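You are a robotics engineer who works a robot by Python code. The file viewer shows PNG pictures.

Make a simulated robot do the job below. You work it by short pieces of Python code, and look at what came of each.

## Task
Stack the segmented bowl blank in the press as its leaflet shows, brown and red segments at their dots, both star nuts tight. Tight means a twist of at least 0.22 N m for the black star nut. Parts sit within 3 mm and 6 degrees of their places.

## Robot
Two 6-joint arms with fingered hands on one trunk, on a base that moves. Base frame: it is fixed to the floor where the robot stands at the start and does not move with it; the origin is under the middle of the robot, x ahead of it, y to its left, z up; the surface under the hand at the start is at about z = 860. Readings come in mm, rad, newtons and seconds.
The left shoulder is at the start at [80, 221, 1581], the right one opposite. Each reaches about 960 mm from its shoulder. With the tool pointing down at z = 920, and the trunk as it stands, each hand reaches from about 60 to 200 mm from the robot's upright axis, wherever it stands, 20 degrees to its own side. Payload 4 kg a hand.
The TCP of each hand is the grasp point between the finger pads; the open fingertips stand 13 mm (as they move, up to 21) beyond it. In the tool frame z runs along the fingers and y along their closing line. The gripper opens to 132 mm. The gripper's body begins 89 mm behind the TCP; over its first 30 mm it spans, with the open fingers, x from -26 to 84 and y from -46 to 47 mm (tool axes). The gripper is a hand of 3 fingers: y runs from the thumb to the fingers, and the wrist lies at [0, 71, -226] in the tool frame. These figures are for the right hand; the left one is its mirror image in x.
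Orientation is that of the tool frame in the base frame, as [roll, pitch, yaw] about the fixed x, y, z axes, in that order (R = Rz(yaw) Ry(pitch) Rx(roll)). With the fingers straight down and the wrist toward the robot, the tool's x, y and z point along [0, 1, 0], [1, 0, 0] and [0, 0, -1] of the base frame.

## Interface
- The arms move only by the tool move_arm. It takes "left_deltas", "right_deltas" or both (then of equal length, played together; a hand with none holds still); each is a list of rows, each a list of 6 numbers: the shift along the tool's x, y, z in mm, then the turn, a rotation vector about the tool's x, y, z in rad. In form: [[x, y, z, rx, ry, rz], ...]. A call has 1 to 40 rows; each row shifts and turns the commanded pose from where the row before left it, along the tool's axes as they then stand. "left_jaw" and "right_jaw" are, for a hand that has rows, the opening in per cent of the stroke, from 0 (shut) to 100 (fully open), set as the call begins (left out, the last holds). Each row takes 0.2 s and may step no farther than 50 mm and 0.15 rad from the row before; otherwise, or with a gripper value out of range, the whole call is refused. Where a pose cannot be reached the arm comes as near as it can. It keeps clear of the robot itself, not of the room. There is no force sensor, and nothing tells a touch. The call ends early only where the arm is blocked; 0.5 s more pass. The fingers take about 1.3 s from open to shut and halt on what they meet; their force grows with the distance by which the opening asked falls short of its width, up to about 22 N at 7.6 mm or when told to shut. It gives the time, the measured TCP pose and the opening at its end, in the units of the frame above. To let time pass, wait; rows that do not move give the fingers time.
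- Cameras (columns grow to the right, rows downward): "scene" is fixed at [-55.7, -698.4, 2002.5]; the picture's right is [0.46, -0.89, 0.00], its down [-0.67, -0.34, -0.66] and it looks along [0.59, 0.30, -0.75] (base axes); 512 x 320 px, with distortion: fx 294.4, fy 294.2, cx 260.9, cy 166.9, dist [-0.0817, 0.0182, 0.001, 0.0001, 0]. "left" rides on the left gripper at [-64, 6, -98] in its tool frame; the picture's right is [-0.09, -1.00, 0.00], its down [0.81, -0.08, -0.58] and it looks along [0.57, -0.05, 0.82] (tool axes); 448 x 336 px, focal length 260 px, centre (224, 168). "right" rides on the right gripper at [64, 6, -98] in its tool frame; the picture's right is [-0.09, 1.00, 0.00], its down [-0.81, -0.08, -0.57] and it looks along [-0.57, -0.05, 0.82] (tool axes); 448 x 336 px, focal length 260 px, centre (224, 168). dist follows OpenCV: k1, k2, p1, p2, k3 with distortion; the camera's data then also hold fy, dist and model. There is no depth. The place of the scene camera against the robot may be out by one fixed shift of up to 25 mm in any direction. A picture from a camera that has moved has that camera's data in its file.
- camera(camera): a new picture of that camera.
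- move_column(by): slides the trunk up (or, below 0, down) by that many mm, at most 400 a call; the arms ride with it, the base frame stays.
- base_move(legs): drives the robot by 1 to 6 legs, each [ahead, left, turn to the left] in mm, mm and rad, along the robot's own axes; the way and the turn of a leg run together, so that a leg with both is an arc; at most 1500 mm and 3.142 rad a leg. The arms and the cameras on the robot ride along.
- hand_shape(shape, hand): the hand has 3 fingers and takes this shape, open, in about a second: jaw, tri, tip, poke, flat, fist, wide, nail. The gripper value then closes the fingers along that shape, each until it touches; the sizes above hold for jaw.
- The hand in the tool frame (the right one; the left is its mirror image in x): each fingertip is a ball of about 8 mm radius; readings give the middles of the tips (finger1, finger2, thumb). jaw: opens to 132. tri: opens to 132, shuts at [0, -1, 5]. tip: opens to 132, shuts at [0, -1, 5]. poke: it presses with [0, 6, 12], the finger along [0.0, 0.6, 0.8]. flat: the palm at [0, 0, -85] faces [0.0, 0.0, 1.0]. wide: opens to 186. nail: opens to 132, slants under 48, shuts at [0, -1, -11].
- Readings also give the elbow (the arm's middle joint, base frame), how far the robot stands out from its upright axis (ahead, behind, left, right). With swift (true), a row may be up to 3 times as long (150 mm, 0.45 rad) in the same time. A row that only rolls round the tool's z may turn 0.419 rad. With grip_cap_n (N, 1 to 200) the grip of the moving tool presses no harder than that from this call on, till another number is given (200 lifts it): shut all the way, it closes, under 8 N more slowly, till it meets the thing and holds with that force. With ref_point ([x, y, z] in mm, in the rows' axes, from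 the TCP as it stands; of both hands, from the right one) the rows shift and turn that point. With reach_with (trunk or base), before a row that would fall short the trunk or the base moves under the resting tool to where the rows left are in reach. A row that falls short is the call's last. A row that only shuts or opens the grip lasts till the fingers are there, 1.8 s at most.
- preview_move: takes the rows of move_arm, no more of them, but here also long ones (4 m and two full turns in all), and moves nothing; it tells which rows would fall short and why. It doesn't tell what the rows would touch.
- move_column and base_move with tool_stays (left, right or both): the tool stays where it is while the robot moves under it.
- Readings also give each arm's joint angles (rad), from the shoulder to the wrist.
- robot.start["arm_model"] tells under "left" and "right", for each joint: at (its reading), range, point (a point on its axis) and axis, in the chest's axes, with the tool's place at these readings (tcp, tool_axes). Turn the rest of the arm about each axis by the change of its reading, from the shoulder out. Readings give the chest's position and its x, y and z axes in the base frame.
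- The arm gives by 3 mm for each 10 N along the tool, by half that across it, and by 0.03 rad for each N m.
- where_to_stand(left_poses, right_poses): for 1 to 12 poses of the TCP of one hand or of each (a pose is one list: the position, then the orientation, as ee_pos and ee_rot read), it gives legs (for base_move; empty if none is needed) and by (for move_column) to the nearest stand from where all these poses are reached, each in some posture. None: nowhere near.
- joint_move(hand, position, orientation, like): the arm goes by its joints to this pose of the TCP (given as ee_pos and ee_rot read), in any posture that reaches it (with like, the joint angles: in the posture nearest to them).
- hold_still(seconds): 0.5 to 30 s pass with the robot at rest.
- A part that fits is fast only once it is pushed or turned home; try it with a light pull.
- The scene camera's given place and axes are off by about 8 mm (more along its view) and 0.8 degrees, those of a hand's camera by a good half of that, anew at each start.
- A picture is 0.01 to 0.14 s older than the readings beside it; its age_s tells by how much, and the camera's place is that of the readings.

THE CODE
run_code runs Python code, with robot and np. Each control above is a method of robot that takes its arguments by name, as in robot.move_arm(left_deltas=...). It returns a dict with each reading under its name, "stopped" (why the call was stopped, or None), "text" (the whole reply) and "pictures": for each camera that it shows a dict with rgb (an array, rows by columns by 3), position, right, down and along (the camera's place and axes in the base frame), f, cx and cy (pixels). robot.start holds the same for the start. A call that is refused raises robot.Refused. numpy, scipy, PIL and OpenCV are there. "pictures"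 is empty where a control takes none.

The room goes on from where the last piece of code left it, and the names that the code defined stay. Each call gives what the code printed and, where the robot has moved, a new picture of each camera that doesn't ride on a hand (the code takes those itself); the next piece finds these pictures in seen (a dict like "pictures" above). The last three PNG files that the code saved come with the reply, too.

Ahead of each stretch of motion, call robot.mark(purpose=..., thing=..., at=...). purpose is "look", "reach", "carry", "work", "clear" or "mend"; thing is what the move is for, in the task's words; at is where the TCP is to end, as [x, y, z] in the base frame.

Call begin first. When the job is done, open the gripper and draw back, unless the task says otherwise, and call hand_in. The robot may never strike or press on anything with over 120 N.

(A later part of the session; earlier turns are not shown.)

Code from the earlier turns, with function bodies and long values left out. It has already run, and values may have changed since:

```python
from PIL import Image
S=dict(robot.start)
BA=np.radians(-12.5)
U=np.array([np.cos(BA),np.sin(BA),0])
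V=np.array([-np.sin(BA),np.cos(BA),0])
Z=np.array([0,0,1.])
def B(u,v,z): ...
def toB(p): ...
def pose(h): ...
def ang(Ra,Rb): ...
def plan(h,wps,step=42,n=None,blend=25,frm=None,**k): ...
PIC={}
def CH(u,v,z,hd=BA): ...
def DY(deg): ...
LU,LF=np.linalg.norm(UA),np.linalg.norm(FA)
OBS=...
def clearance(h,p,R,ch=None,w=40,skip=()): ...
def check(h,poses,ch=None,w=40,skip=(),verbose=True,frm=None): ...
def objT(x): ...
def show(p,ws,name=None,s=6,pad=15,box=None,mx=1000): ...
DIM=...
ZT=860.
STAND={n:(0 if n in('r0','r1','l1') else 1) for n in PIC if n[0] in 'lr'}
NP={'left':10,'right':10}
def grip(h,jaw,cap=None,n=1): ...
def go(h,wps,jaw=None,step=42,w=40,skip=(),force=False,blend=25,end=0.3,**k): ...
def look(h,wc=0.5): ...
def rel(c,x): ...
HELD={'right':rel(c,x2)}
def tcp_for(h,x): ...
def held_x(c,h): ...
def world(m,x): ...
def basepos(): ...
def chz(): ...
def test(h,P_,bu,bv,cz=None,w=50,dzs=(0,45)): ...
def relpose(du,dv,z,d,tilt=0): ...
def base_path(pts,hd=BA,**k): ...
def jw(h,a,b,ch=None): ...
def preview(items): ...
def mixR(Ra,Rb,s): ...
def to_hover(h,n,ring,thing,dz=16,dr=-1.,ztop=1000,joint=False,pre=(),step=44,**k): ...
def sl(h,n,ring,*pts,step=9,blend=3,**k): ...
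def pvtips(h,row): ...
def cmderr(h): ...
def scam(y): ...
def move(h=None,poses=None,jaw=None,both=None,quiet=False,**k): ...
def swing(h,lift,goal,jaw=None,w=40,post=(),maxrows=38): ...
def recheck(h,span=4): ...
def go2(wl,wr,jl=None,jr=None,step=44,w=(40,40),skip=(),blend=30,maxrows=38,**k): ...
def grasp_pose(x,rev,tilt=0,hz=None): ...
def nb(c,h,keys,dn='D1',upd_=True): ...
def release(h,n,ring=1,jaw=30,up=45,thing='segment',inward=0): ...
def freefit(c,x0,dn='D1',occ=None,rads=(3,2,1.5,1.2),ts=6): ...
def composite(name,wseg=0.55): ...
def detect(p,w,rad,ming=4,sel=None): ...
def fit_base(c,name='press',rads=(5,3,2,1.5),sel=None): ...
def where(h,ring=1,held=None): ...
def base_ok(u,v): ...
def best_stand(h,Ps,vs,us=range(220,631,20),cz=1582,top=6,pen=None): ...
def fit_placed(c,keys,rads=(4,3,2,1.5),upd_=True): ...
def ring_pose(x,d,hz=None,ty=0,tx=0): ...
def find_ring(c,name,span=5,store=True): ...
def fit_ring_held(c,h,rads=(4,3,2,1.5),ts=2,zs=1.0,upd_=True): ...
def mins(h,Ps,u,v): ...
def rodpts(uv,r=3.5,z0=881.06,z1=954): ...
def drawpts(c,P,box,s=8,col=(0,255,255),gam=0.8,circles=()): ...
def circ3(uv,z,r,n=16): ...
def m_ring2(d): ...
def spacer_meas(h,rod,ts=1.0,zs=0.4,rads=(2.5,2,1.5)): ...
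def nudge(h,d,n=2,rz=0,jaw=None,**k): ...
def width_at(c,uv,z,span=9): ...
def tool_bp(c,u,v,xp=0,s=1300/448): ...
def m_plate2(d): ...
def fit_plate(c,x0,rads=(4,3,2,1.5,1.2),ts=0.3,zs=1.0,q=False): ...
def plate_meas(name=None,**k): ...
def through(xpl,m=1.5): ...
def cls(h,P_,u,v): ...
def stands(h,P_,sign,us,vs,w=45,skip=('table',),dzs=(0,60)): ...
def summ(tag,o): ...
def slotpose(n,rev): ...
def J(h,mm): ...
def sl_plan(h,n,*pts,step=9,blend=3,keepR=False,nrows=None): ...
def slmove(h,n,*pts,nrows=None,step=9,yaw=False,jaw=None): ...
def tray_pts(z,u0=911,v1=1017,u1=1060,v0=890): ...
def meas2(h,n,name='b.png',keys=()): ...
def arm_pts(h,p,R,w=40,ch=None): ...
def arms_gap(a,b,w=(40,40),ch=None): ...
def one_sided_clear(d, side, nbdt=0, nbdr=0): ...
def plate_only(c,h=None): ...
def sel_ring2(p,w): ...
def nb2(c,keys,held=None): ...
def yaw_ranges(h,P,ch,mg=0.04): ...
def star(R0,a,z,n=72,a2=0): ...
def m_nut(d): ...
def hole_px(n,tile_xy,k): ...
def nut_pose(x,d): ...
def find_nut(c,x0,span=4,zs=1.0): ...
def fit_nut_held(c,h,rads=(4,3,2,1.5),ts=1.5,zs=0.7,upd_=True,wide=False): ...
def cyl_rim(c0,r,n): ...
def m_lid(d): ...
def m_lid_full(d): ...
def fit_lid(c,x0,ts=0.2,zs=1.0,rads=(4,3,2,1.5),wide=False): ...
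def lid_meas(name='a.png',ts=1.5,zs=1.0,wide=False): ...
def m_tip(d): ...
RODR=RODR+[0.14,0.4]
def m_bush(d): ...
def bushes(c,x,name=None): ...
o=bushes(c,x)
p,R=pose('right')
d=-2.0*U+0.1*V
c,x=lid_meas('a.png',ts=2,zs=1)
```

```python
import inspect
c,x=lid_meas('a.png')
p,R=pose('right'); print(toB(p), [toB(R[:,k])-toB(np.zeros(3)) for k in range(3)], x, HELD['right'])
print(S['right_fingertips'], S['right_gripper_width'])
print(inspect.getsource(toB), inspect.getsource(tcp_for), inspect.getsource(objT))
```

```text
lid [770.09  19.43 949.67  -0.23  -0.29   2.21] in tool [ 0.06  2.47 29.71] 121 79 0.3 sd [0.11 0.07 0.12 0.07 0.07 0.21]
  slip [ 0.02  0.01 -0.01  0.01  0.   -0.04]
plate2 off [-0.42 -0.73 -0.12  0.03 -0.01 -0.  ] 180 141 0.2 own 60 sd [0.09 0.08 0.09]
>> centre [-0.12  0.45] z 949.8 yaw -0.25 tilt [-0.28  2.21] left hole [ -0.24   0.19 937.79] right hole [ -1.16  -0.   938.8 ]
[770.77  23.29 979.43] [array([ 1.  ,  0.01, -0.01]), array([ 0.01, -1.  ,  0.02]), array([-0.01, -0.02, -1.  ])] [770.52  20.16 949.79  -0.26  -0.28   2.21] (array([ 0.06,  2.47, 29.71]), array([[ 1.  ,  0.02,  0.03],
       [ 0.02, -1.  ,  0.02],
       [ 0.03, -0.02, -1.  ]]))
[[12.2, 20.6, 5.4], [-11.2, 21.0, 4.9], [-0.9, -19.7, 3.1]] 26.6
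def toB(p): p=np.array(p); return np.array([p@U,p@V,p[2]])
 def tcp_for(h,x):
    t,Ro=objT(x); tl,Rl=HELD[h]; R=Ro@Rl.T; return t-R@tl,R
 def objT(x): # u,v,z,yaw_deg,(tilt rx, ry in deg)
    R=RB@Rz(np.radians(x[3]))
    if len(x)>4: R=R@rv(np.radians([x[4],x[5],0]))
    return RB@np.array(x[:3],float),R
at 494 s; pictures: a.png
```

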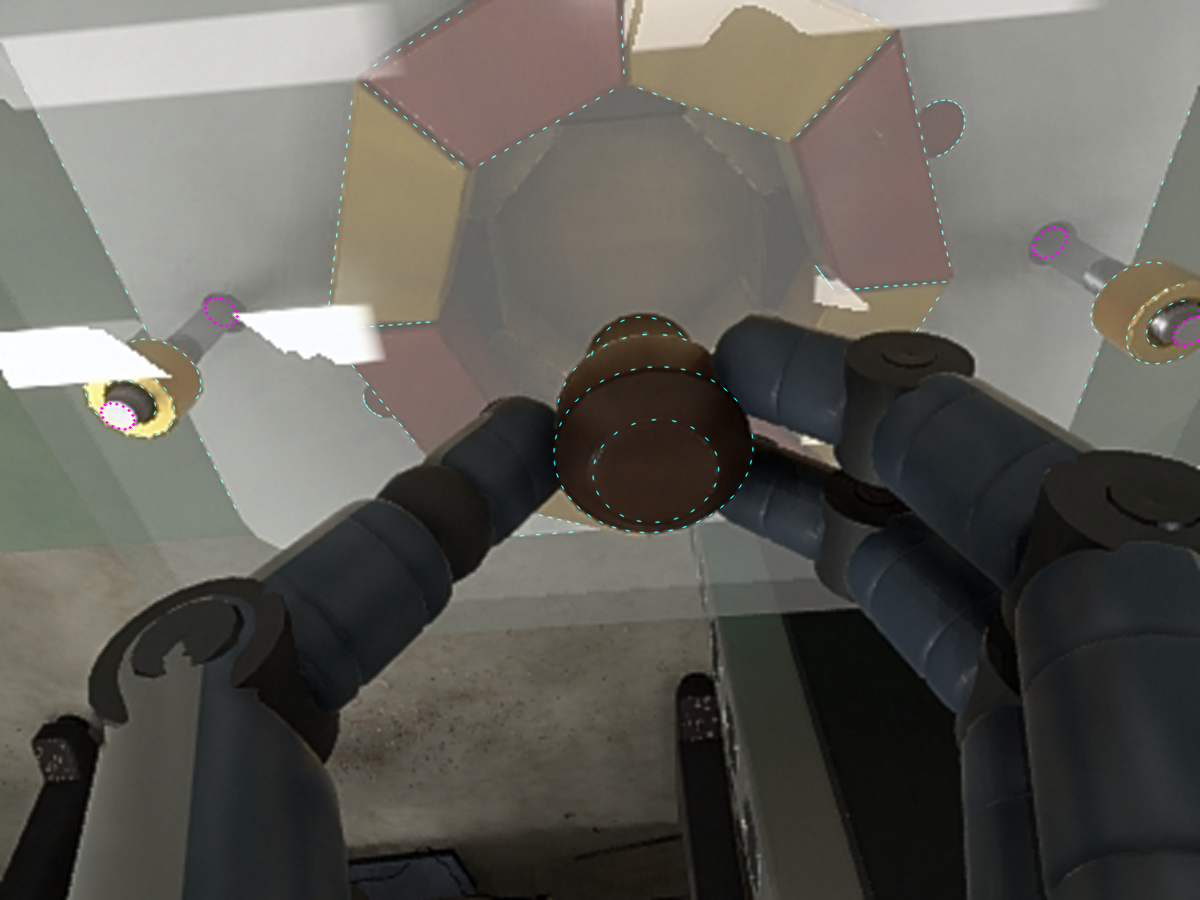

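```python
xt=np.array([770.7,20.1,940.8,-0.15,-0.1,0.3])
pt,Rt=tcp_for('right',xt); p,R=pose('right'); print(toB(pt)-toB(p), ang(R,Rt))
a=[(p+(pt-p)*s, mixR(R,Rt,s)) for s in (0.25,0.5,0.75,1)]
print(preview({'right':a}))
```

```text
[-0.81 -0.15 -8.99] 0.03362294360635797
True
at 494 s; pictures: scene
```

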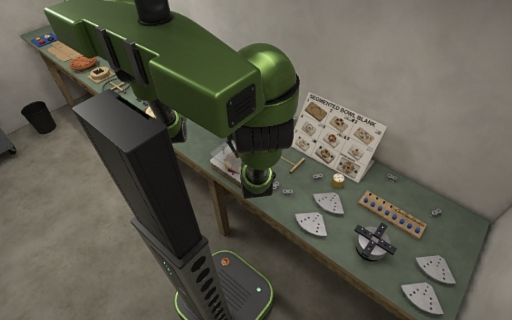

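```python
robot.mark(purpose='carry',thing='clear lid',at=[float(v) for v in pt-4.6*Z])
move('right',a)
c,x=lid_meas('a.png')
```

```text
right t 495.3 atB [768.35  22.94 972.7 ] err [-1.62 -0.19  2.26] 0.005 w 26.6
lid [769.94  19.28 942.47  -0.02  -0.53  -0.05] in tool [ 0.28  2.47 29.49] 122 76 0.34 sd [0.12 0.07 0.14 0.07 0.08 0.24]
  slip [ 0.22  0.01  0.22  0.13 -0.13 -0.14]
plate2 off [ 0.4  -0.73  0.43  0.03 -0.02 -0.01] 190 142 0.25 own 54 sd [0.08 0.08 0.1 ]
>> centre [-1.09  0.28] z 942.0 yaw -0.04 tilt [-0.5  -0.04] left hole [ -1.13  -0.02 929.64] right hole [ -1.31  -0.22 931.46]
at 495 s; pictures: scene, a.png
```

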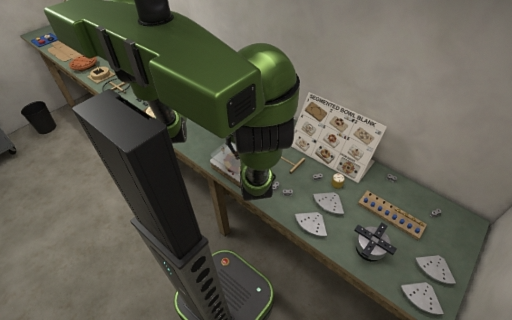

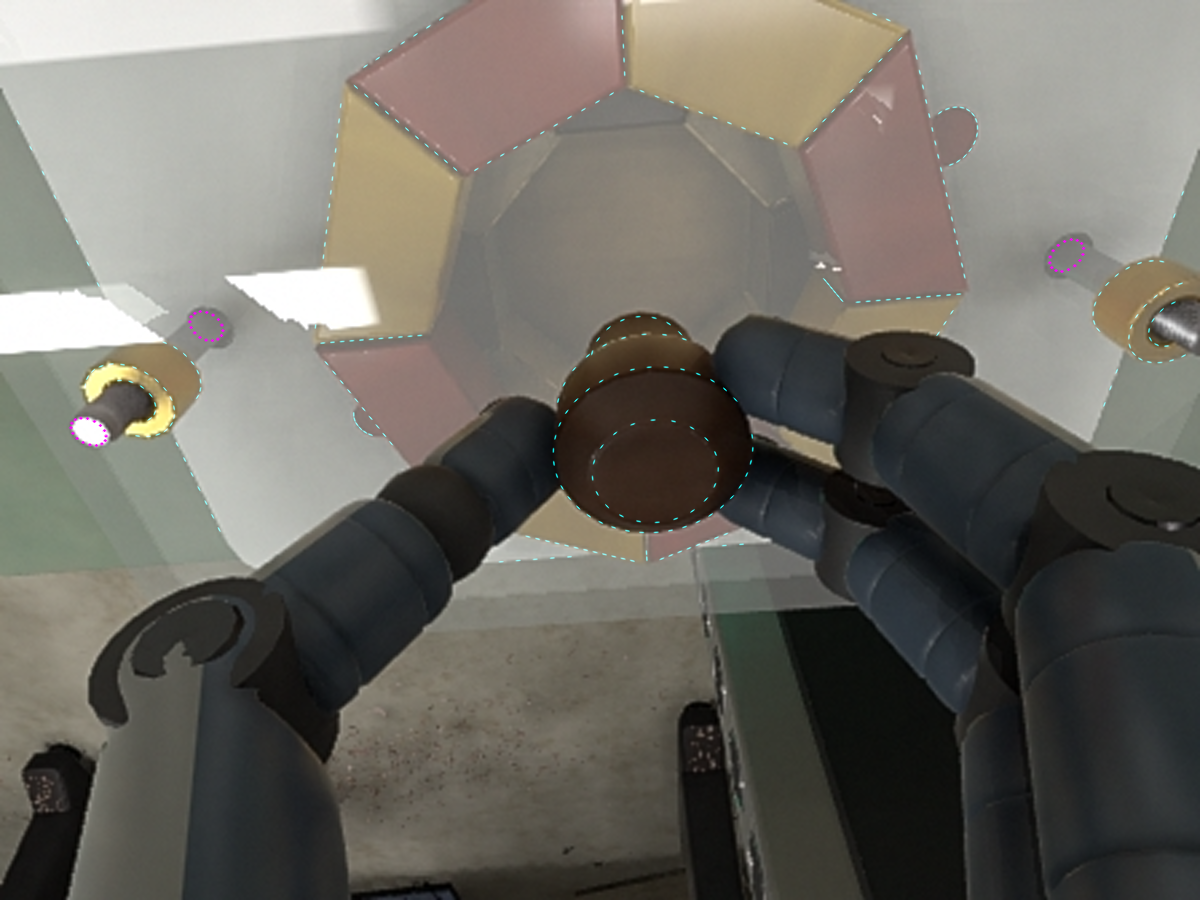

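```python
nudge('right',[0.8,0,-6.0],3)
c,x=lid_meas('a.png')
```

```text
right t 496.4 atB [769.58  22.91 965.2 ] err [ 0.3  -0.25 -0.25] 0.002 w 26.1
lid [770.5   19.72 935.51  -0.16  -0.07   1.02] in tool [-0.17  2.37 29.36] 117 74 0.33 sd [0.12 0.07 0.14 0.07 0.08 0.22]
  slip [-0.45  0.09  0.12 -0.11  0.37  1.1 ]
plate2 off [ 0.15 -0.32  0.03  0.04 -0.   -0.01] 189 121 0.33 own 53 sd [0.08 0.08 0.1 ]
>> centre [-0.28  0.33] z 935.5 yaw -0.18 tilt [-0.07  1.03] left hole [ -0.27   0.12 923.85] right hole [ -0.98  -0.08 924.11]
at 496 s; pictures: scene, a.png
```

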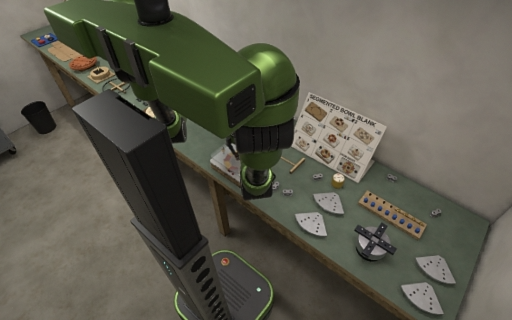

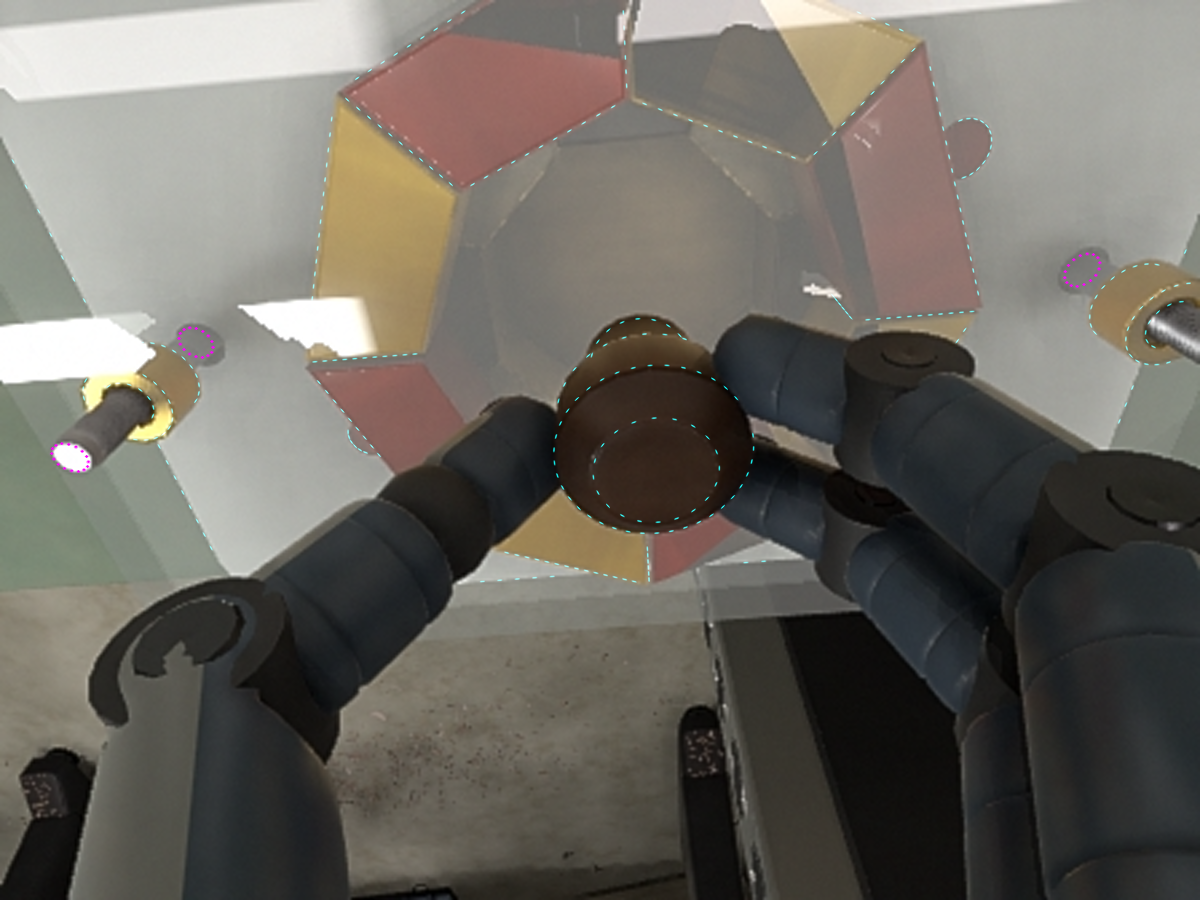

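```python
print(basepos(), S['robot x, y, heading'], BA, chz(), S['trunk travel left (down, up)'])
print({k:v for k,v in S.items() if k not in('text','pictures')})
```

```text
[ 374.82 -181.27] [326.7, -258.1, -0.207] -0.2181661564992912 1581.7 [-834.0, 6.0]
{'stopped': None, 't': 496.4, 'left_ee_pos': [861.8, 125.2, 999.2], 'left_ee_rot': [-3.141, 0.002, -2.796], 'left_gripper_width': 26.9, 'left_shape': 'jaw', 'left_fingertips': [[-12.3, 22.3, 5.4], [11.4, 18.4, 5.4], [-0.4, -19.7, 3.0]], 'left_joint angles': [0.775, 0.201, 0.0, 1.494, 0.703, -1.808, 1.475], 'left_elbow': [545.0, 5.0, 1223.3], 'right_ee_pos': [np.float64(756.4815011874074), np.float64(-144.0604412384491), np.float64(964.7660777690448)], 'right_ee_rot': [np.float64(3.1183145386516515), np.float64(-0.02546737795830989), np.float64(-0.20386261144952966)], 'right_gripper_width': 26.1, 'right_shape': 'wide', 'right_fingertips': [[12.2, 20.6, 5.4], [-11.2, 21.0, 4.9], [-0.9, -19.7, 3.1]], 'right_joint angles': [-0.848, 0.234, 0.0, 1.354, 0.468, -1.082, 2.292], 'right_elbow': [461.2, -412.5, 1222.3], 'trunk travel left (down, up)': [-834.0, 6.0], 'robot x, y, heading': [326.7, -258.1, -0.207], 'stands out': [523.0, 290.0, 609.0, 320.0], 'chest position': [331.2, -253.8, 1581.7], 'chest axes': [[0.979, -0.2039, -0.0021], [0.2039, 0.979, -0.0015], [0.0023, 0.001, 1.0]], 'arm_model': {'left': {'at': [0.07941, 0.81821, 0.0, 0.44715, -0.05498, -1.95913, -0.08186], 'range': [[-1.8675, 1.8675], [-1.15192, 2.16421], [0.0, 0.0], [0.03491, 2.56563], [-2.86234, 2.86234], [-2.00713, 2.00713], [-3.00197, 3.00197]], 'point': [[73.6, 220.9, 104.0], [74.0, 220.9, 0.4], [156.2, 227.4, -76.2], [373.6, 244.7, -227.1], [466.5, 252.1, -295.8], [687.9, 269.7, -365.0], [643.2, 269.7, -418.9]], 'axis': [[-0.0038, 0.0001, 1.0], [0.0794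, -0.9968, 0.0004], [0.0, 0.0, 0.0], [0.0794, -0.9968, 0.0004], [-0.9518, -0.0757, 0.2972], [0.063, -0.9967, -0.0521], [0.6381, 0.0001, 0.7699]], 'slides': [False, False, False, False, False, False, False], 'tcp': [618.5, 269.7, -591.0], 'tool_axes': [[-0.0001, 1.0, -0.0001], [1.0, 0.0001, 0.0061], [0.0061, -0.0001, -1.0]]}, 'right': {'at': [0.12078, 0.74264, 0.0, 0.59254, -0.08604, -2.02563, -0.13073], 'range': [[-1.8675, 1.8675], [-1.15192, 2.16421], [0.0, 0.0], [0.03491, 2.56563], [-2.86234, 2.86234], [-2.00713, 2.00713], [-3.00197, 3.00197]], 'point': [[73.6, -220.7, 104.0], [74.0, -220.7, 0.4], [149.9, -229.9, -82.2], [354.4, -254.7, -249.1], [451.5, -266.4, -311.2], [676.2, -293.7, -364.6], [631.6, -293.7, -418.5]], 'axis': [[0.0038, -0.0001, -1.0], [-0.1205, -0.9927, -0.0004], [0.0, 0.0, 0.0], [-0.1205, -0.9927, -0.0004], [0.9662, -0.1171, -0.2298], [-0.1004, -0.9915, 0.0832], [-0.638, 0.0, -0.7701]], 'slides': [False, False, False, False, False, False, False], 'tcp': [606.9, -293.7, -590.7], 'tool_axes': [[0.0, 1.0, 0.0], [1.0, 0.0, 0.0063], [0.0063, 0.0, -1.0]]}}, "left joints allow a turn about the tool's z of": [0.349, -1.396], "right joints allow a turn about the tool's z of": [0.524, -5.411], 'taken': ''}
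at 496 s; pictures: none, as the robot has not moved
```

```python
sc=robot.start['pictures']['scene']['rgb']
Image.fromarray(sc[0:200,0:260]).resize((1300,1000),Image.LANCZOS).save('a.png')
N2=np.array([1153.5,1063.3,ZT,4.4])
for d in (-115.6,-55.6):
    P_=nut_pose(N2,d)
    for bu,bv in [(600,950),(600,1000),(600,1050),(600,1100),(600,1150),(550,1050),(550,1130),(500,1130)]:
        print(d,bu,bv,test('right',P_,bu,bv,1582,w=52,dzs=(0,60,130)))
print([k for k in PIC if STAND.get(k)!=STAND.get('r'+str(NP['right']))][-10:], NP)
```

```text
-115.6 600 950 marg [0.1  0.49 0.53] q [-0.55  0.38  1.27  0.41 -1.07  2.47] clear (np.float64(35.19747633729821), 'wall', 34)
-115.6 600 1000 marg [0.27 0.67 0.6 ] q [-0.46  0.31  1.37  0.45 -1.13  2.4 ] clear (np.float64(35.19747633729821), 'wall', 34)
-115.6 600 1050 marg [0.42 0.8  0.68] q [-0.37  0.25  1.45  0.5  -1.2   2.32] clear (np.float64(35.19747633729821), 'wall', 34)
-115.6 600 1100 marg [0.52 0.89 0.75] q [-0.27  0.21  1.51  0.54 -1.26  2.24] clear (np.float64(35.19747633729821), 'wall', 34)
-115.6 600 1150 marg [0.6  0.86 0.68] q [-0.16  0.18  1.55  0.58 -1.32  2.15] clear (np.float64(35.19747633729821), 'wall', 34)
-115.6 550 1050 marg [0.08 0.47 0.75] q [-0.33  0.39  1.26  0.52 -1.16  2.26] clear (np.float64(35.19747633729821), 'wall', 34)
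-115.6 550 1130 marg [0.23 0.62 0.74] q [-0.18  0.33  1.35  0.58 -1.26  2.14] clear (np.float64(35.19747633729821), 'wall', 34)
-115.6 500 1130 marg [-0.14  0.24  0.64] q [-0.16  0.48  1.11  0.6  -1.21  2.07] clear (np.float64(35.19747633729821), 'wall', 34)
-55.6 600 950 marg [-0.39 -0.02  0.36] q [-0.49  0.6   0.91  0.7  -1.59  1.45] clear (np.float64(8.209586291242886), 'wall', 38)
-55.6 600 1000 marg [-0.22  0.15  0.32] q [-0.41  0.52  1.05  0.69 -1.69  1.42] clear (np.float64(8.209586291242886), 'wall', 38)
-55.6 600 1050 marg [-0.08  0.3   0.24] q [-0.33  0.45  1.15  0.69 -1.77  1.38] clear (np.float64(8.209586291242886), 'wall', 38)
-55.6 600 1100 marg [0.02 0.34 0.16] q [-0.24  0.41  1.22  0.68 -1.85  1.33] clear (np.float64(8.209586291242886), 'wall', 38)
-55.6 600 1150 marg [0.1  0.27 0.09] q [-0.15  0.38  1.27  0.66 -1.92  1.26] clear (np.float64(8.209586291242886), 'wall', 38)
-55.6 550 1050 marg [-0.44 -0.08  0.3 ] q [-0.3   0.63  0.86  0.67 -1.7   1.29] clear (np.float64(8.209586291242886), 'wall', 38)
-55.6 550 1130 marg [-0.3   0.07  0.19] q [-0.17  0.55  0.99  0.65 -1.82  1.21] clear (np.float64(8.209586291242886), 'wall', 38)
-55.6 500 1130 marg [-0.69 -0.34  0.03] q [-0.15  0.79  0.56  0.63 -1.68  1.09] clear (np.float64(8.209586291242886), 'wall', 38)
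['s1', 'l1', 'r1', 's2', 'r0', 's3', 's4'] {'left': 87, 'right': 136}
at 496 s; pictures: a.png
```

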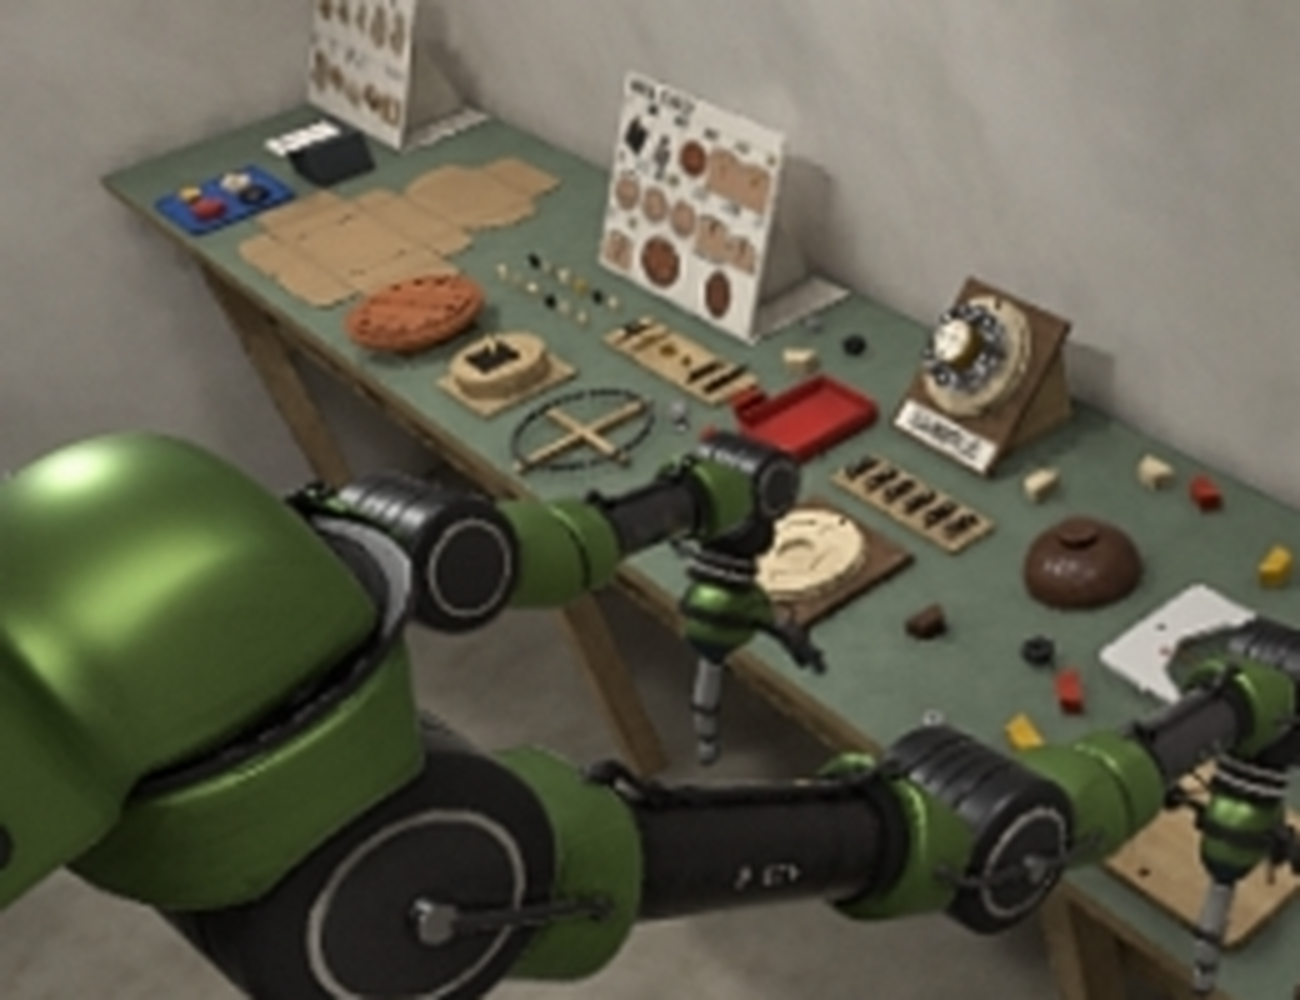

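```python
robot.mark(purpose='clear',thing='clear lid',at=[float(v) for v in relpose(430,60,1015,0)[0]])
grip('right',J('right',56))
xl0=x.copy()
c=look('right'); 
xx,i=fit_lid(dict(c,occ=[]),held_x(c,'right'),ts=1.5,zs=1.0)
HELD['right']=rel(c,xx)
c,x=lid_meas('a.png')
```

```text
grip right t 497.8 w 55.7 [[11.2, 35.7, 5.6], [-11.8, 35.8, 4.9], [-0.6, -36.8, 3.7]] [768.83  23.05 964.1 ]
lid [770.2   19.68 935.55  -0.17  -0.1    1.04] in tool [-0.21  2.56 28.92] 123 88 0.27 sd [0.11 0.06 0.13 0.07 0.07 0.2 ]
lid [770.22  19.68 935.58  -0.17  -0.11   1.04] in tool [-0.19  2.56 28.89] 123 88 0.25 sd [0.11 0.06 0.14 0.06 0.08 0.2 ]
  slip [ 0.02 -0.    0.03 -0.   -0.01 -0.  ]
plate2 off [-0.26 -0.47  0.16 -0.02 -0.04 -0.  ] 199 141 0.28 own 50 sd [0.09 0.08 0.1 ]
>> centre [-0.15  0.42] z 935.4 yaw -0.14 tilt [-0.07  1.04] left hole [ -0.23   0.21 923.79] right hole [ -0.78   0.01 924.04]
at 498 s; pictures: scene, a.png
```

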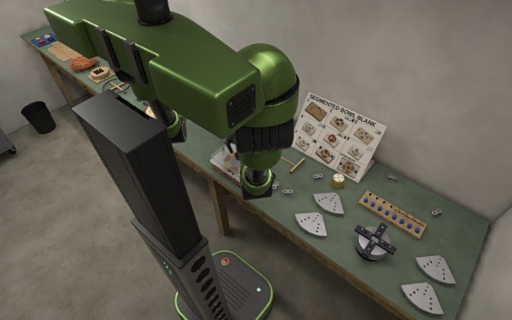

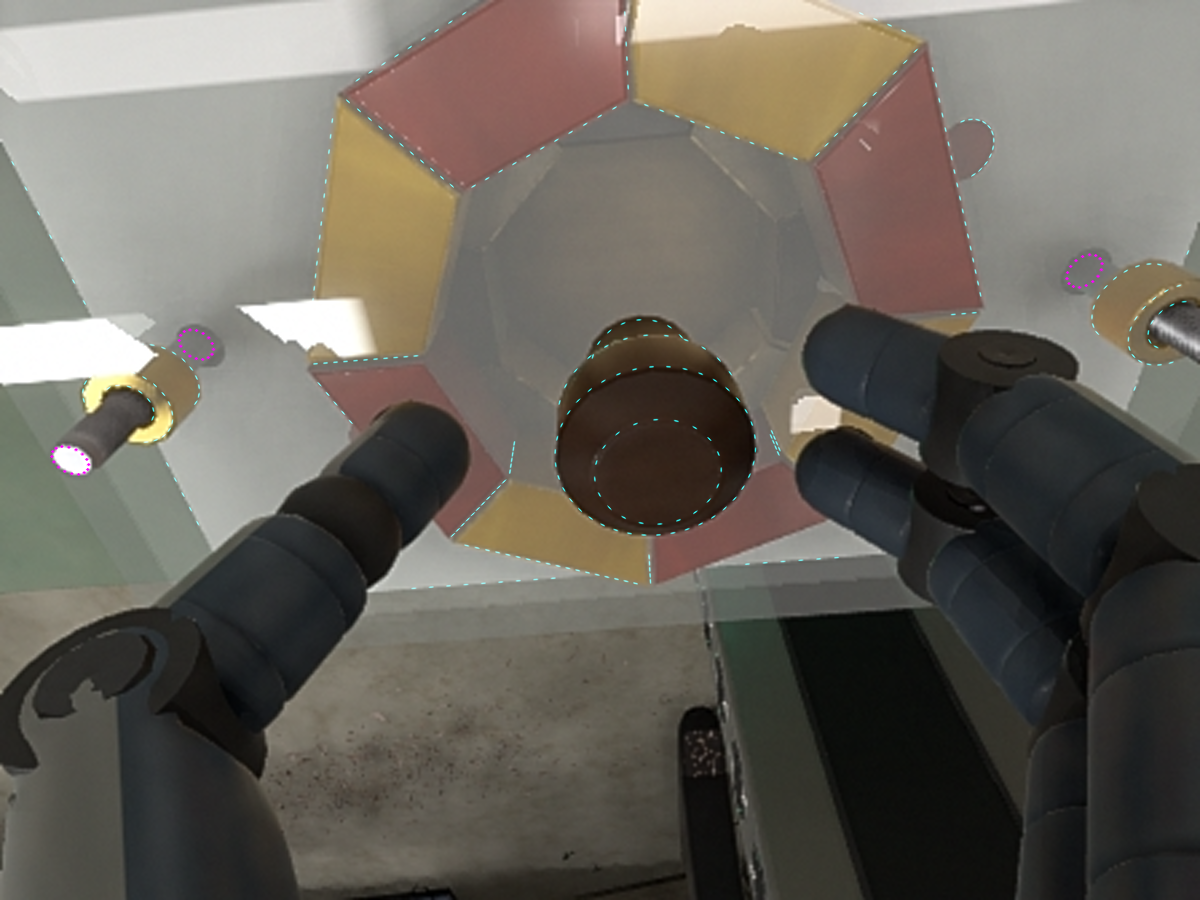

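```python
LIDX=x.copy()
OBS['plate2']=[687,854,-106,145,936]; OBS['knob']=[755,786.5,4.3,36,973.5]
p,R=pose('right')
pe=relpose(440,63,1015,-115.6)
a=plan('right',[(p+48*Z,R),pe],step=36,blend=25,end=0.4)
print(check('right',a[1:],w=56,skip=('knob',)), [toB(q[0]) for q in a])
pl=pose('left'); print(arms_gap([pl]*len(a),a))
for bu,bv in [(410,560),(500,770),(600,1000),(615,1000)]:
    ch=CH(bu,bv,1582); sh=B(bu,bv,0)-B(*basepos(),0)
    print(bu,bv,clearance('left',pl[0]+sh,pl[1],ch,30,('table',)),clearance('right',pe[0]+sh,pe[1],ch,56,('table',)))
```

```text
right rows 7 dq 0.12 margin 0.45 clear 48 ('rodR', 11, 3) q [-0.56, 0.03, 1.74, 0.37, -1.17, 2.55]
True [array([769.88,  23.38, 977.9 ]), array([ 770.37,   21.85, 1001.86]), array([ 778.37,   -3.36, 1012.75]), array([ 787.25,  -31.36, 1013.3 ]), array([ 796.14,  -59.37, 1013.85]), array([ 805.02,  -87.37, 1014.4 ]), array([ 811.24, -106.97, 1014.78]), array([ 814.8 , -118.17, 1015.  ])]
[152. 152. 171. 193. 215. 237. 253. 262.]
410 560 (np.float64(110.45330945076572), 'tray', 21) (np.float64(126.79113992072419), 'bowl', 0)
500 770 (np.float64(139.29400894413595), 'leafb0', 21) (np.float64(116.38649152022663), 'tray', 21)
600 1000 (np.float64(52.9107580615245), 'leafb1', 21) (np.float64(114.22373879430847), 'tray', 0)
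615 1000 (np.float64(39.57133441363291), 'leafb2', 24) (np.float64(106.86558978509544), 'leafb3', 28)
at 498 s; pictures: none, as the robot has not moved
```

```python
assert preview({'right':a})
move('right',a)
c=look('right'); Image.fromarray(np.array(c['rgb'])).resize((896,672),Image.LANCZOS).save('b.png')
robot.mark(purpose='reach',thing='second black star nut',at=[float(v) for v in nut_pose(N2,-115.6)[0]])
base_path([(410,560),(600,1010)])
c=look('right'); x,i=find_nut(c,N2,span=14)
Image.fromarray(show(c,world(m_nut(DIM['nut']),x),box=(0,0,448,336),mx=1200)).save('a.png')
```

```text
right t 499.9 atB [ 814.21 -120.63 1016.1 ] err [-0.59 -2.46  1.1 ] 0.009 w 55.8
t 508.0 base [ 586.92 1027.49] -0.204 L [1026.56 1517.15  999.9 ] R [1027.24 1088.13 1016.2 ]
nut [1153.5  1063.3   859.65    4.4 ] in tool [125.35 -30.06 156.76] 0 0 9
at 508 s; pictures: scene, b.png, a.png
```

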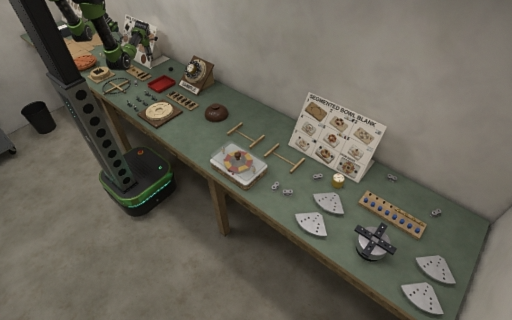

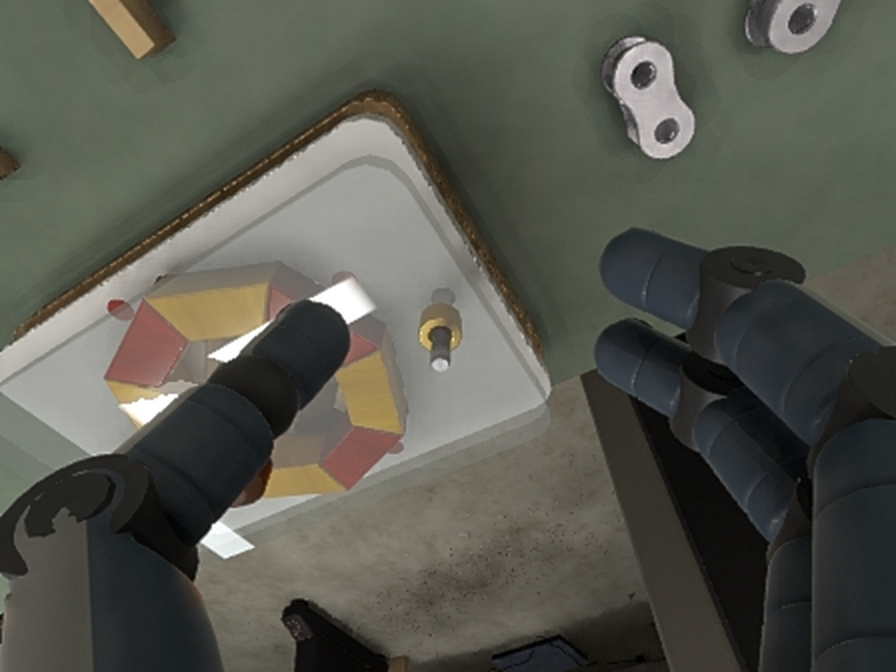

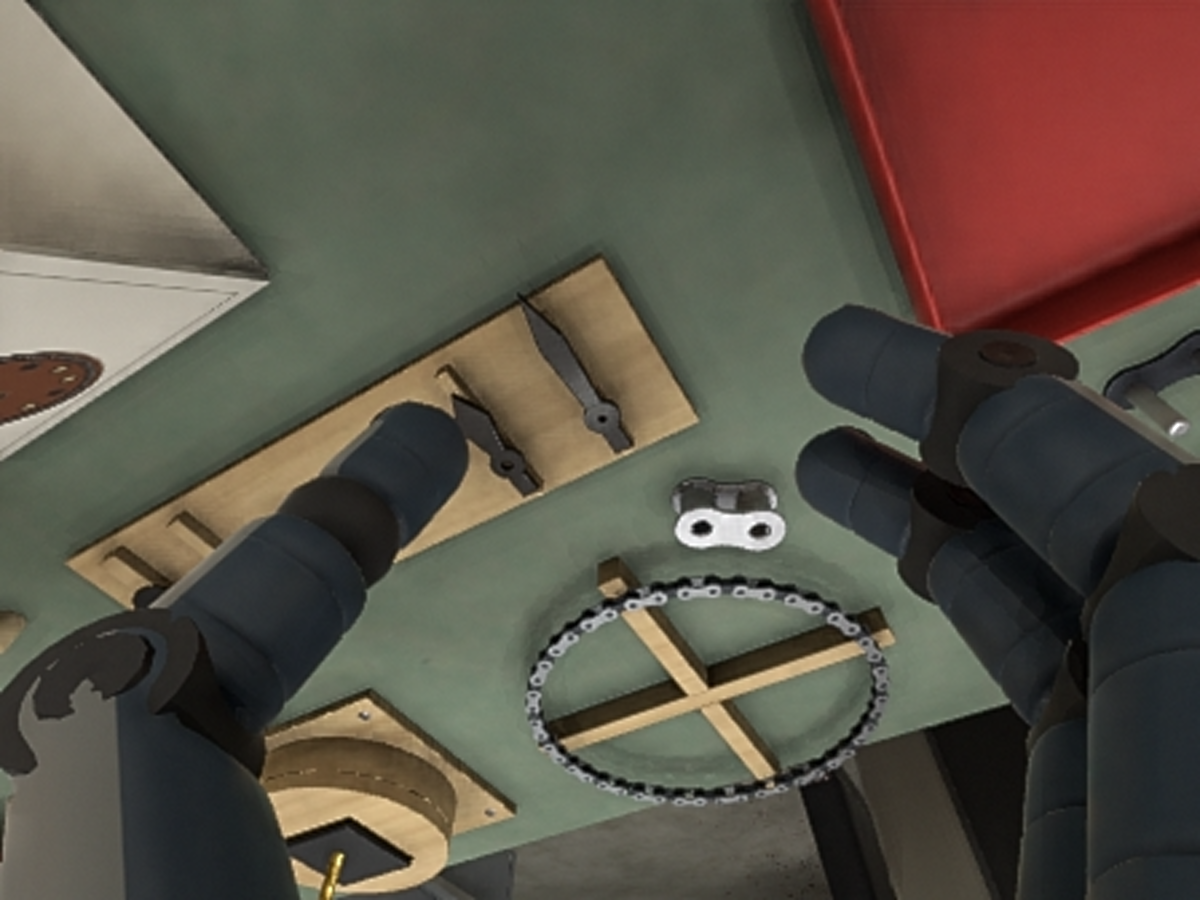

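```python
Pn,Rn=nut_pose(N2,-115.6)
p,R=pose('right')
go('right',[(Pn+85*Z-15*U,Rn),(Pn+48*Z,Rn)],jaw=J('right',54),w=54,step=38)
c=look('right'); x,i=find_nut(c,N2,span=10)
Image.fromarray(show(c,world(m_nut(DIM['nut']),x),box=(0,0,448,336),mx=1200)).save('a.png')
```

```text
right rows 7 dq 0.14 margin 0.49 clear 35 ('wall', 34, 6) q [-0.38, 0.34, 1.08, 0.56, -0.94, 2.18]
right t 509.9 atB [1152.7  1062.78  927.8 ] err [-0.8  -0.52  1.25] 0.002 w 54.4
nut [1152.36 1064.7   859.39    4.76] in tool [-1.52 -0.81 68.23] 106 83 0.32
at 510 s; pictures: scene, a.png
```

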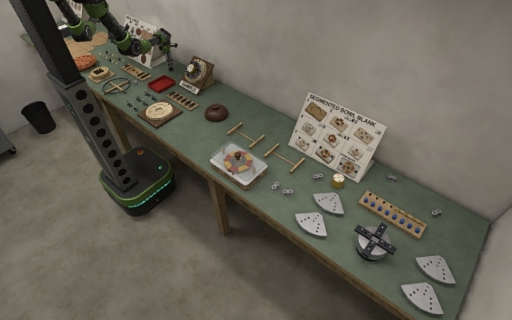

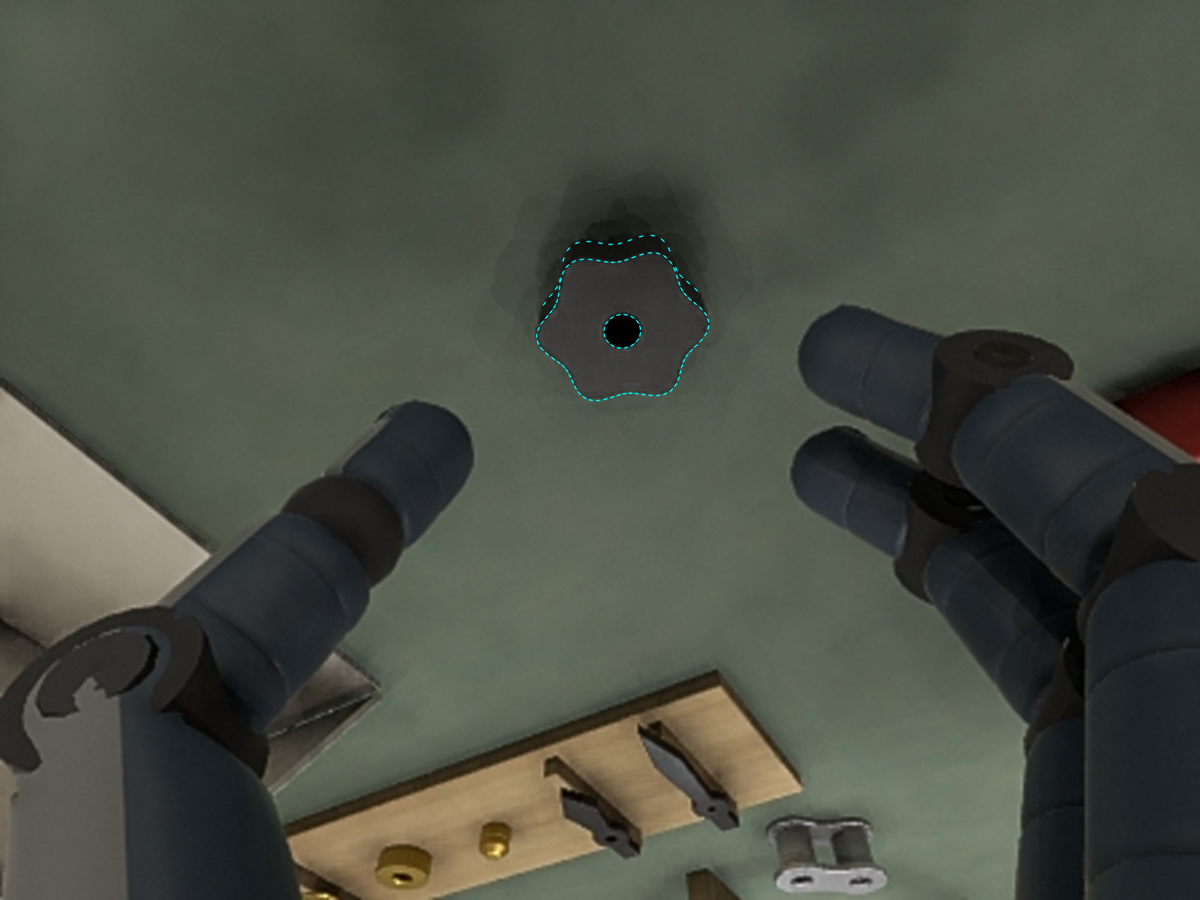

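```python
N2=x.copy(); Rn=DY(N2[3]-120)
Pn=B(N2[0],N2[1],N2[2])-Rn@np.array([-0.4,2.8,18.9])
go('right',[(Pn,Rn)],w=54,step=22,skip=('table',),end=0.2)
c=look('right'); x,i=find_nut(c,N2,span=4)
Image.fromarray(show(c,world(m_nut(DIM['nut']),x),box=(100,60,380,270),mx=1200)).save('a.png'); print(toB(pose('right')[0]),toB(Pn))
```

```text
right rows 5 dq 0.08 margin 0.26 clear 35 ('wall', 34, 4) q [-0.38, 0.4, 0.83, 0.66, -0.78, 2.04]
right t 511.5 atB [1154.49 1067.17  875.4 ] err [ 0.57  0.11 -2.89] 0.006 w 54.4
nut [1151.28 1065.14  858.98    4.36] in tool [-1.11  3.96 16.99] 104 76 0.29
[1153.98 1068.27  875.96] [1153.92 1067.07  878.29]
at 511 s; pictures: scene, a.png
```

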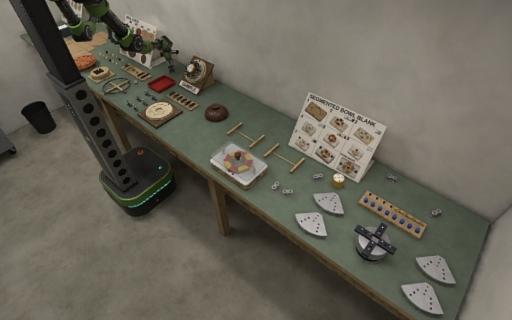

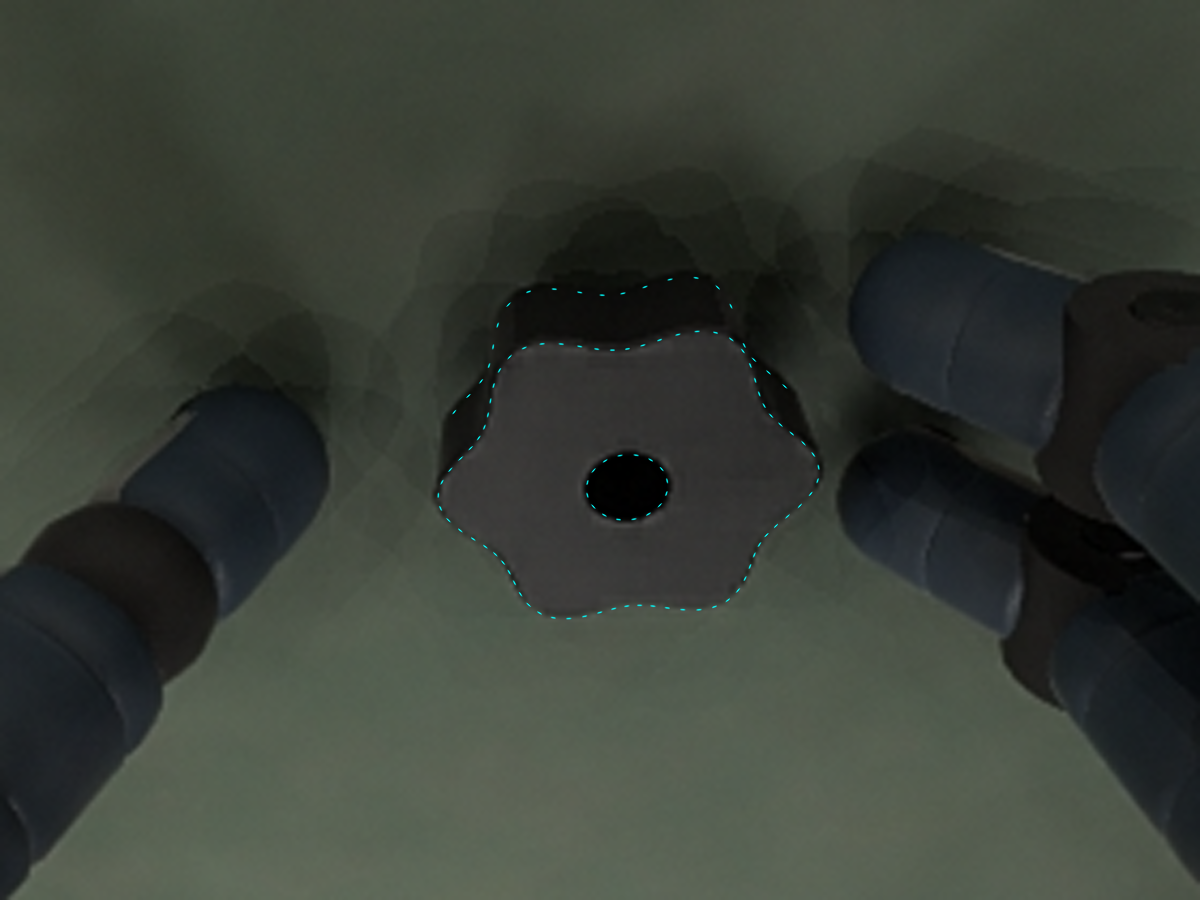

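```python
N2=x.copy(); HELD['right']=rel(c,np.r_[x,0,0])
grip('right',0,cap=15)
c=look('right'); x,i=fit_nut_held(c,'right',wide=True)
Image.fromarray(show(c,world(m_nut(DIM['nut']),x),box=(100,60,380,270),mx=1200)).save('a.png')
```

```text
grip right t 513.2 w 29.2 [[11.8, 22.2, 4.7], [-12.0, 21.8, 5.3], [-0.1, -22.0, 3.1]] [1154.7  1067.12  875.3 ]
nut held [1151.59 1066.43  859.79    6.14    1.19   -1.26] in tool [-1.55  2.74 16.05] change [ 0.13  1.29  0.93  1.79  1.19 -1.25] 95 74 0.26
at 513 s; pictures: scene, a.png
```

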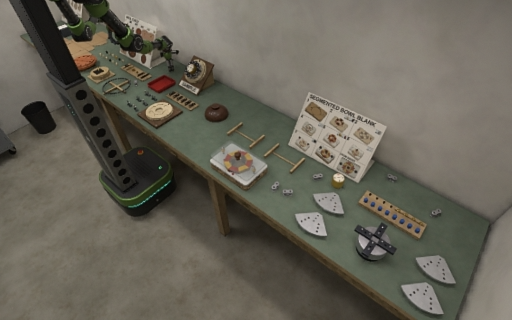

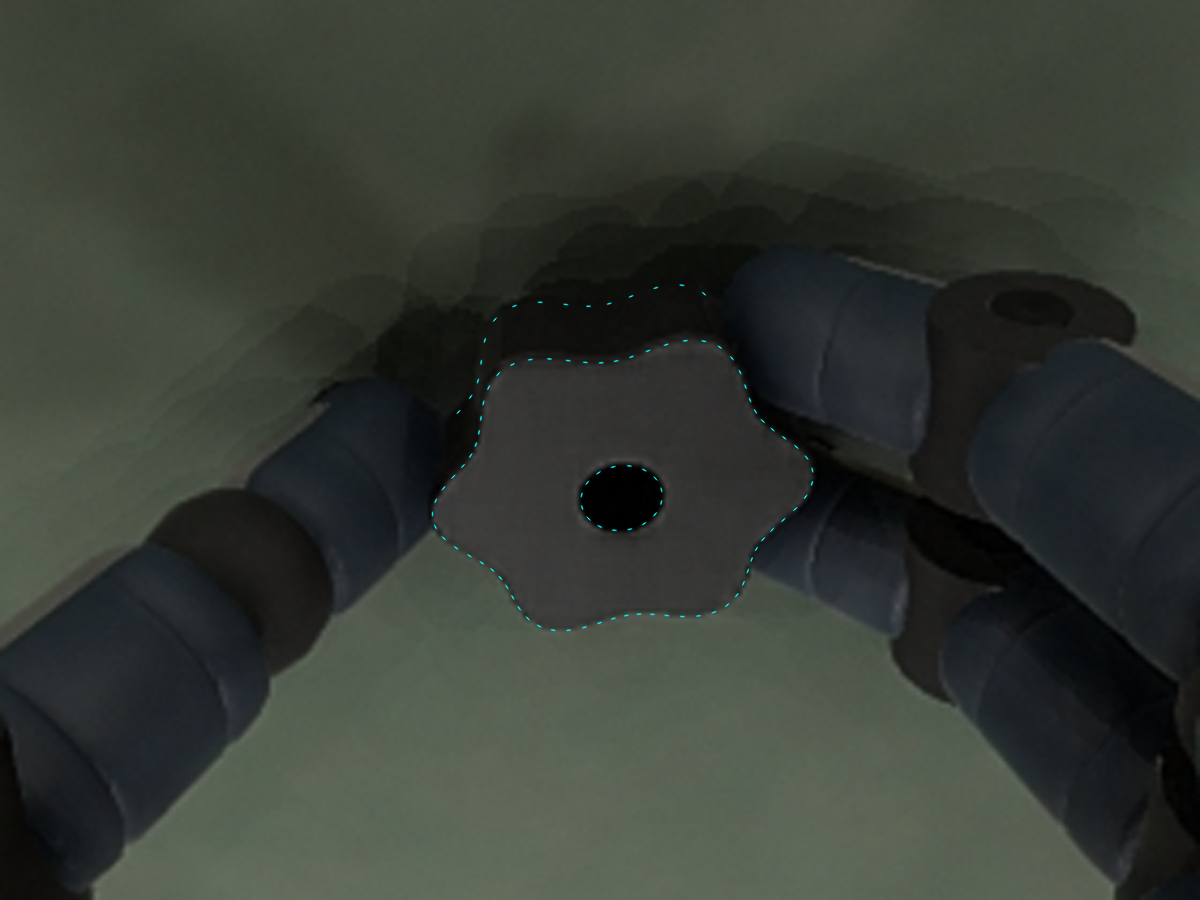

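```python
print(LU,LF,LU+LF)
for cz in (1586,1560,1520):
  for bu in (130,145,160,175,190,220):
    ch=CH(bu,20,cz)
    print(cz,bu,[ (z,yaw_ranges('right',B(RODR[0],RODR[1],z),ch,mg=0.02)) for z in (953,973)])
```

```text
376.8652278998422 344.1623599407698 721.027587840612
1586 130 [(953, [(-200, -176), (-160, -72), (96, 184), (200, 200)]), (973, [(-200, -176), (-160, -64), (88, 184), (200, 200)])]
1586 145 [(953, [(-200, -176), (-160, -60), (84, 184), (200, 200)]), (973, [(-200, -176), (-160, -48), (72, 184), (200, 200)])]
1586 160 [(953, [(-200, -176), (-160, -48), (72, 184), (200, 200)]), (973, [(-200, -176), (-160, -32), (56, 184), (200, 200)])]
1586 175 [(953, [(-200, -176), (-160, -28), (56, 184), (200, 200)]), (973, [(-200, -176), (-160, 0), (28, 184), (200, 200)])]
1586 190 [(953, [(-200, -176), (-160, 8), (20, 184), (200, 200)]), (973, [(-200, -176), (-160, -24), (52, 184), (200, 200)])]
1586 220 [(953, [(-200, -172), (-156, -28), (56, 188)]), (973, [(-200, -176), (-156, -36), (64, 184)])]
1560 130 [(953, [(-200, -176), (-160, -60), (84, 184), (200, 200)]), (973, [(-200, -176), (-160, -48), (72, 184), (200, 200)])]
1560 145 [(953, [(-200, -176), (-160, -44), (68, 184), (200, 200)]), (973, [(-200, -176), (-160, -28), (52, 184), (200, 200)])]
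1560 160 [(953, [(-200, -176), (-160, -24), (52, 184), (200, 200)]), (973, [(-200, -176), (-160, -24), (48, 184), (200, 200)])]
1560 175 [(953, [(-200, -176), (-160, -16), (40, 184), (200, 200)]), (973, [(-200, -176), (-160, -36), (60, 184), (200, 200)])]
1560 190 [(953, [(-200, -176), (-160, -32), (56, 184), (200, 200)]), (973, [(-200, -176), (-160, -40), (68, 184), (200, 200)])]
1560 220 [(953, [(-200, -176), (-156, -40), (68, 184)]), (973, [(-200, -176), (-156, -48), (76, 184)])]
1520 130 [(953, [(-200, -176), (-160, -36), (60, 184), (200, 200)]), (973, [(-200, -176), (-160, -32), (56, 184), (200, 200)])]
1520 145 [(953, [(-200, -176), (-160, -28), (52, 184), (200, 200)]), (973, [(-200, -176), (-160, -44), (68, 184), (200, 200)])]
1520 160 [(953, [(-200, -176), (-160, -40), (64, 184), (200, 200)]), (973, [(-200, -176), (-160, -48), (72, 184), (200, 200)])]
1520 175 [(953, [(-200, -176), (-160, -44), (72, 184), (200, 200)]), (973, [(-200, -176), (-156, -52), (80, 184)])]
1520 190 [(953, [(-200, -176), (-156, -48), (76, 184)]), (973, [(-200, -176), (-156, -56), (80, 184)])]
1520 220 [(953, [(-200, -176), (-156, -52), (80, 184)]), (973, [(-200, -176), (-156, -60), (88, 184)])]
at 513 s; pictures: none, as the robot has not moved
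```

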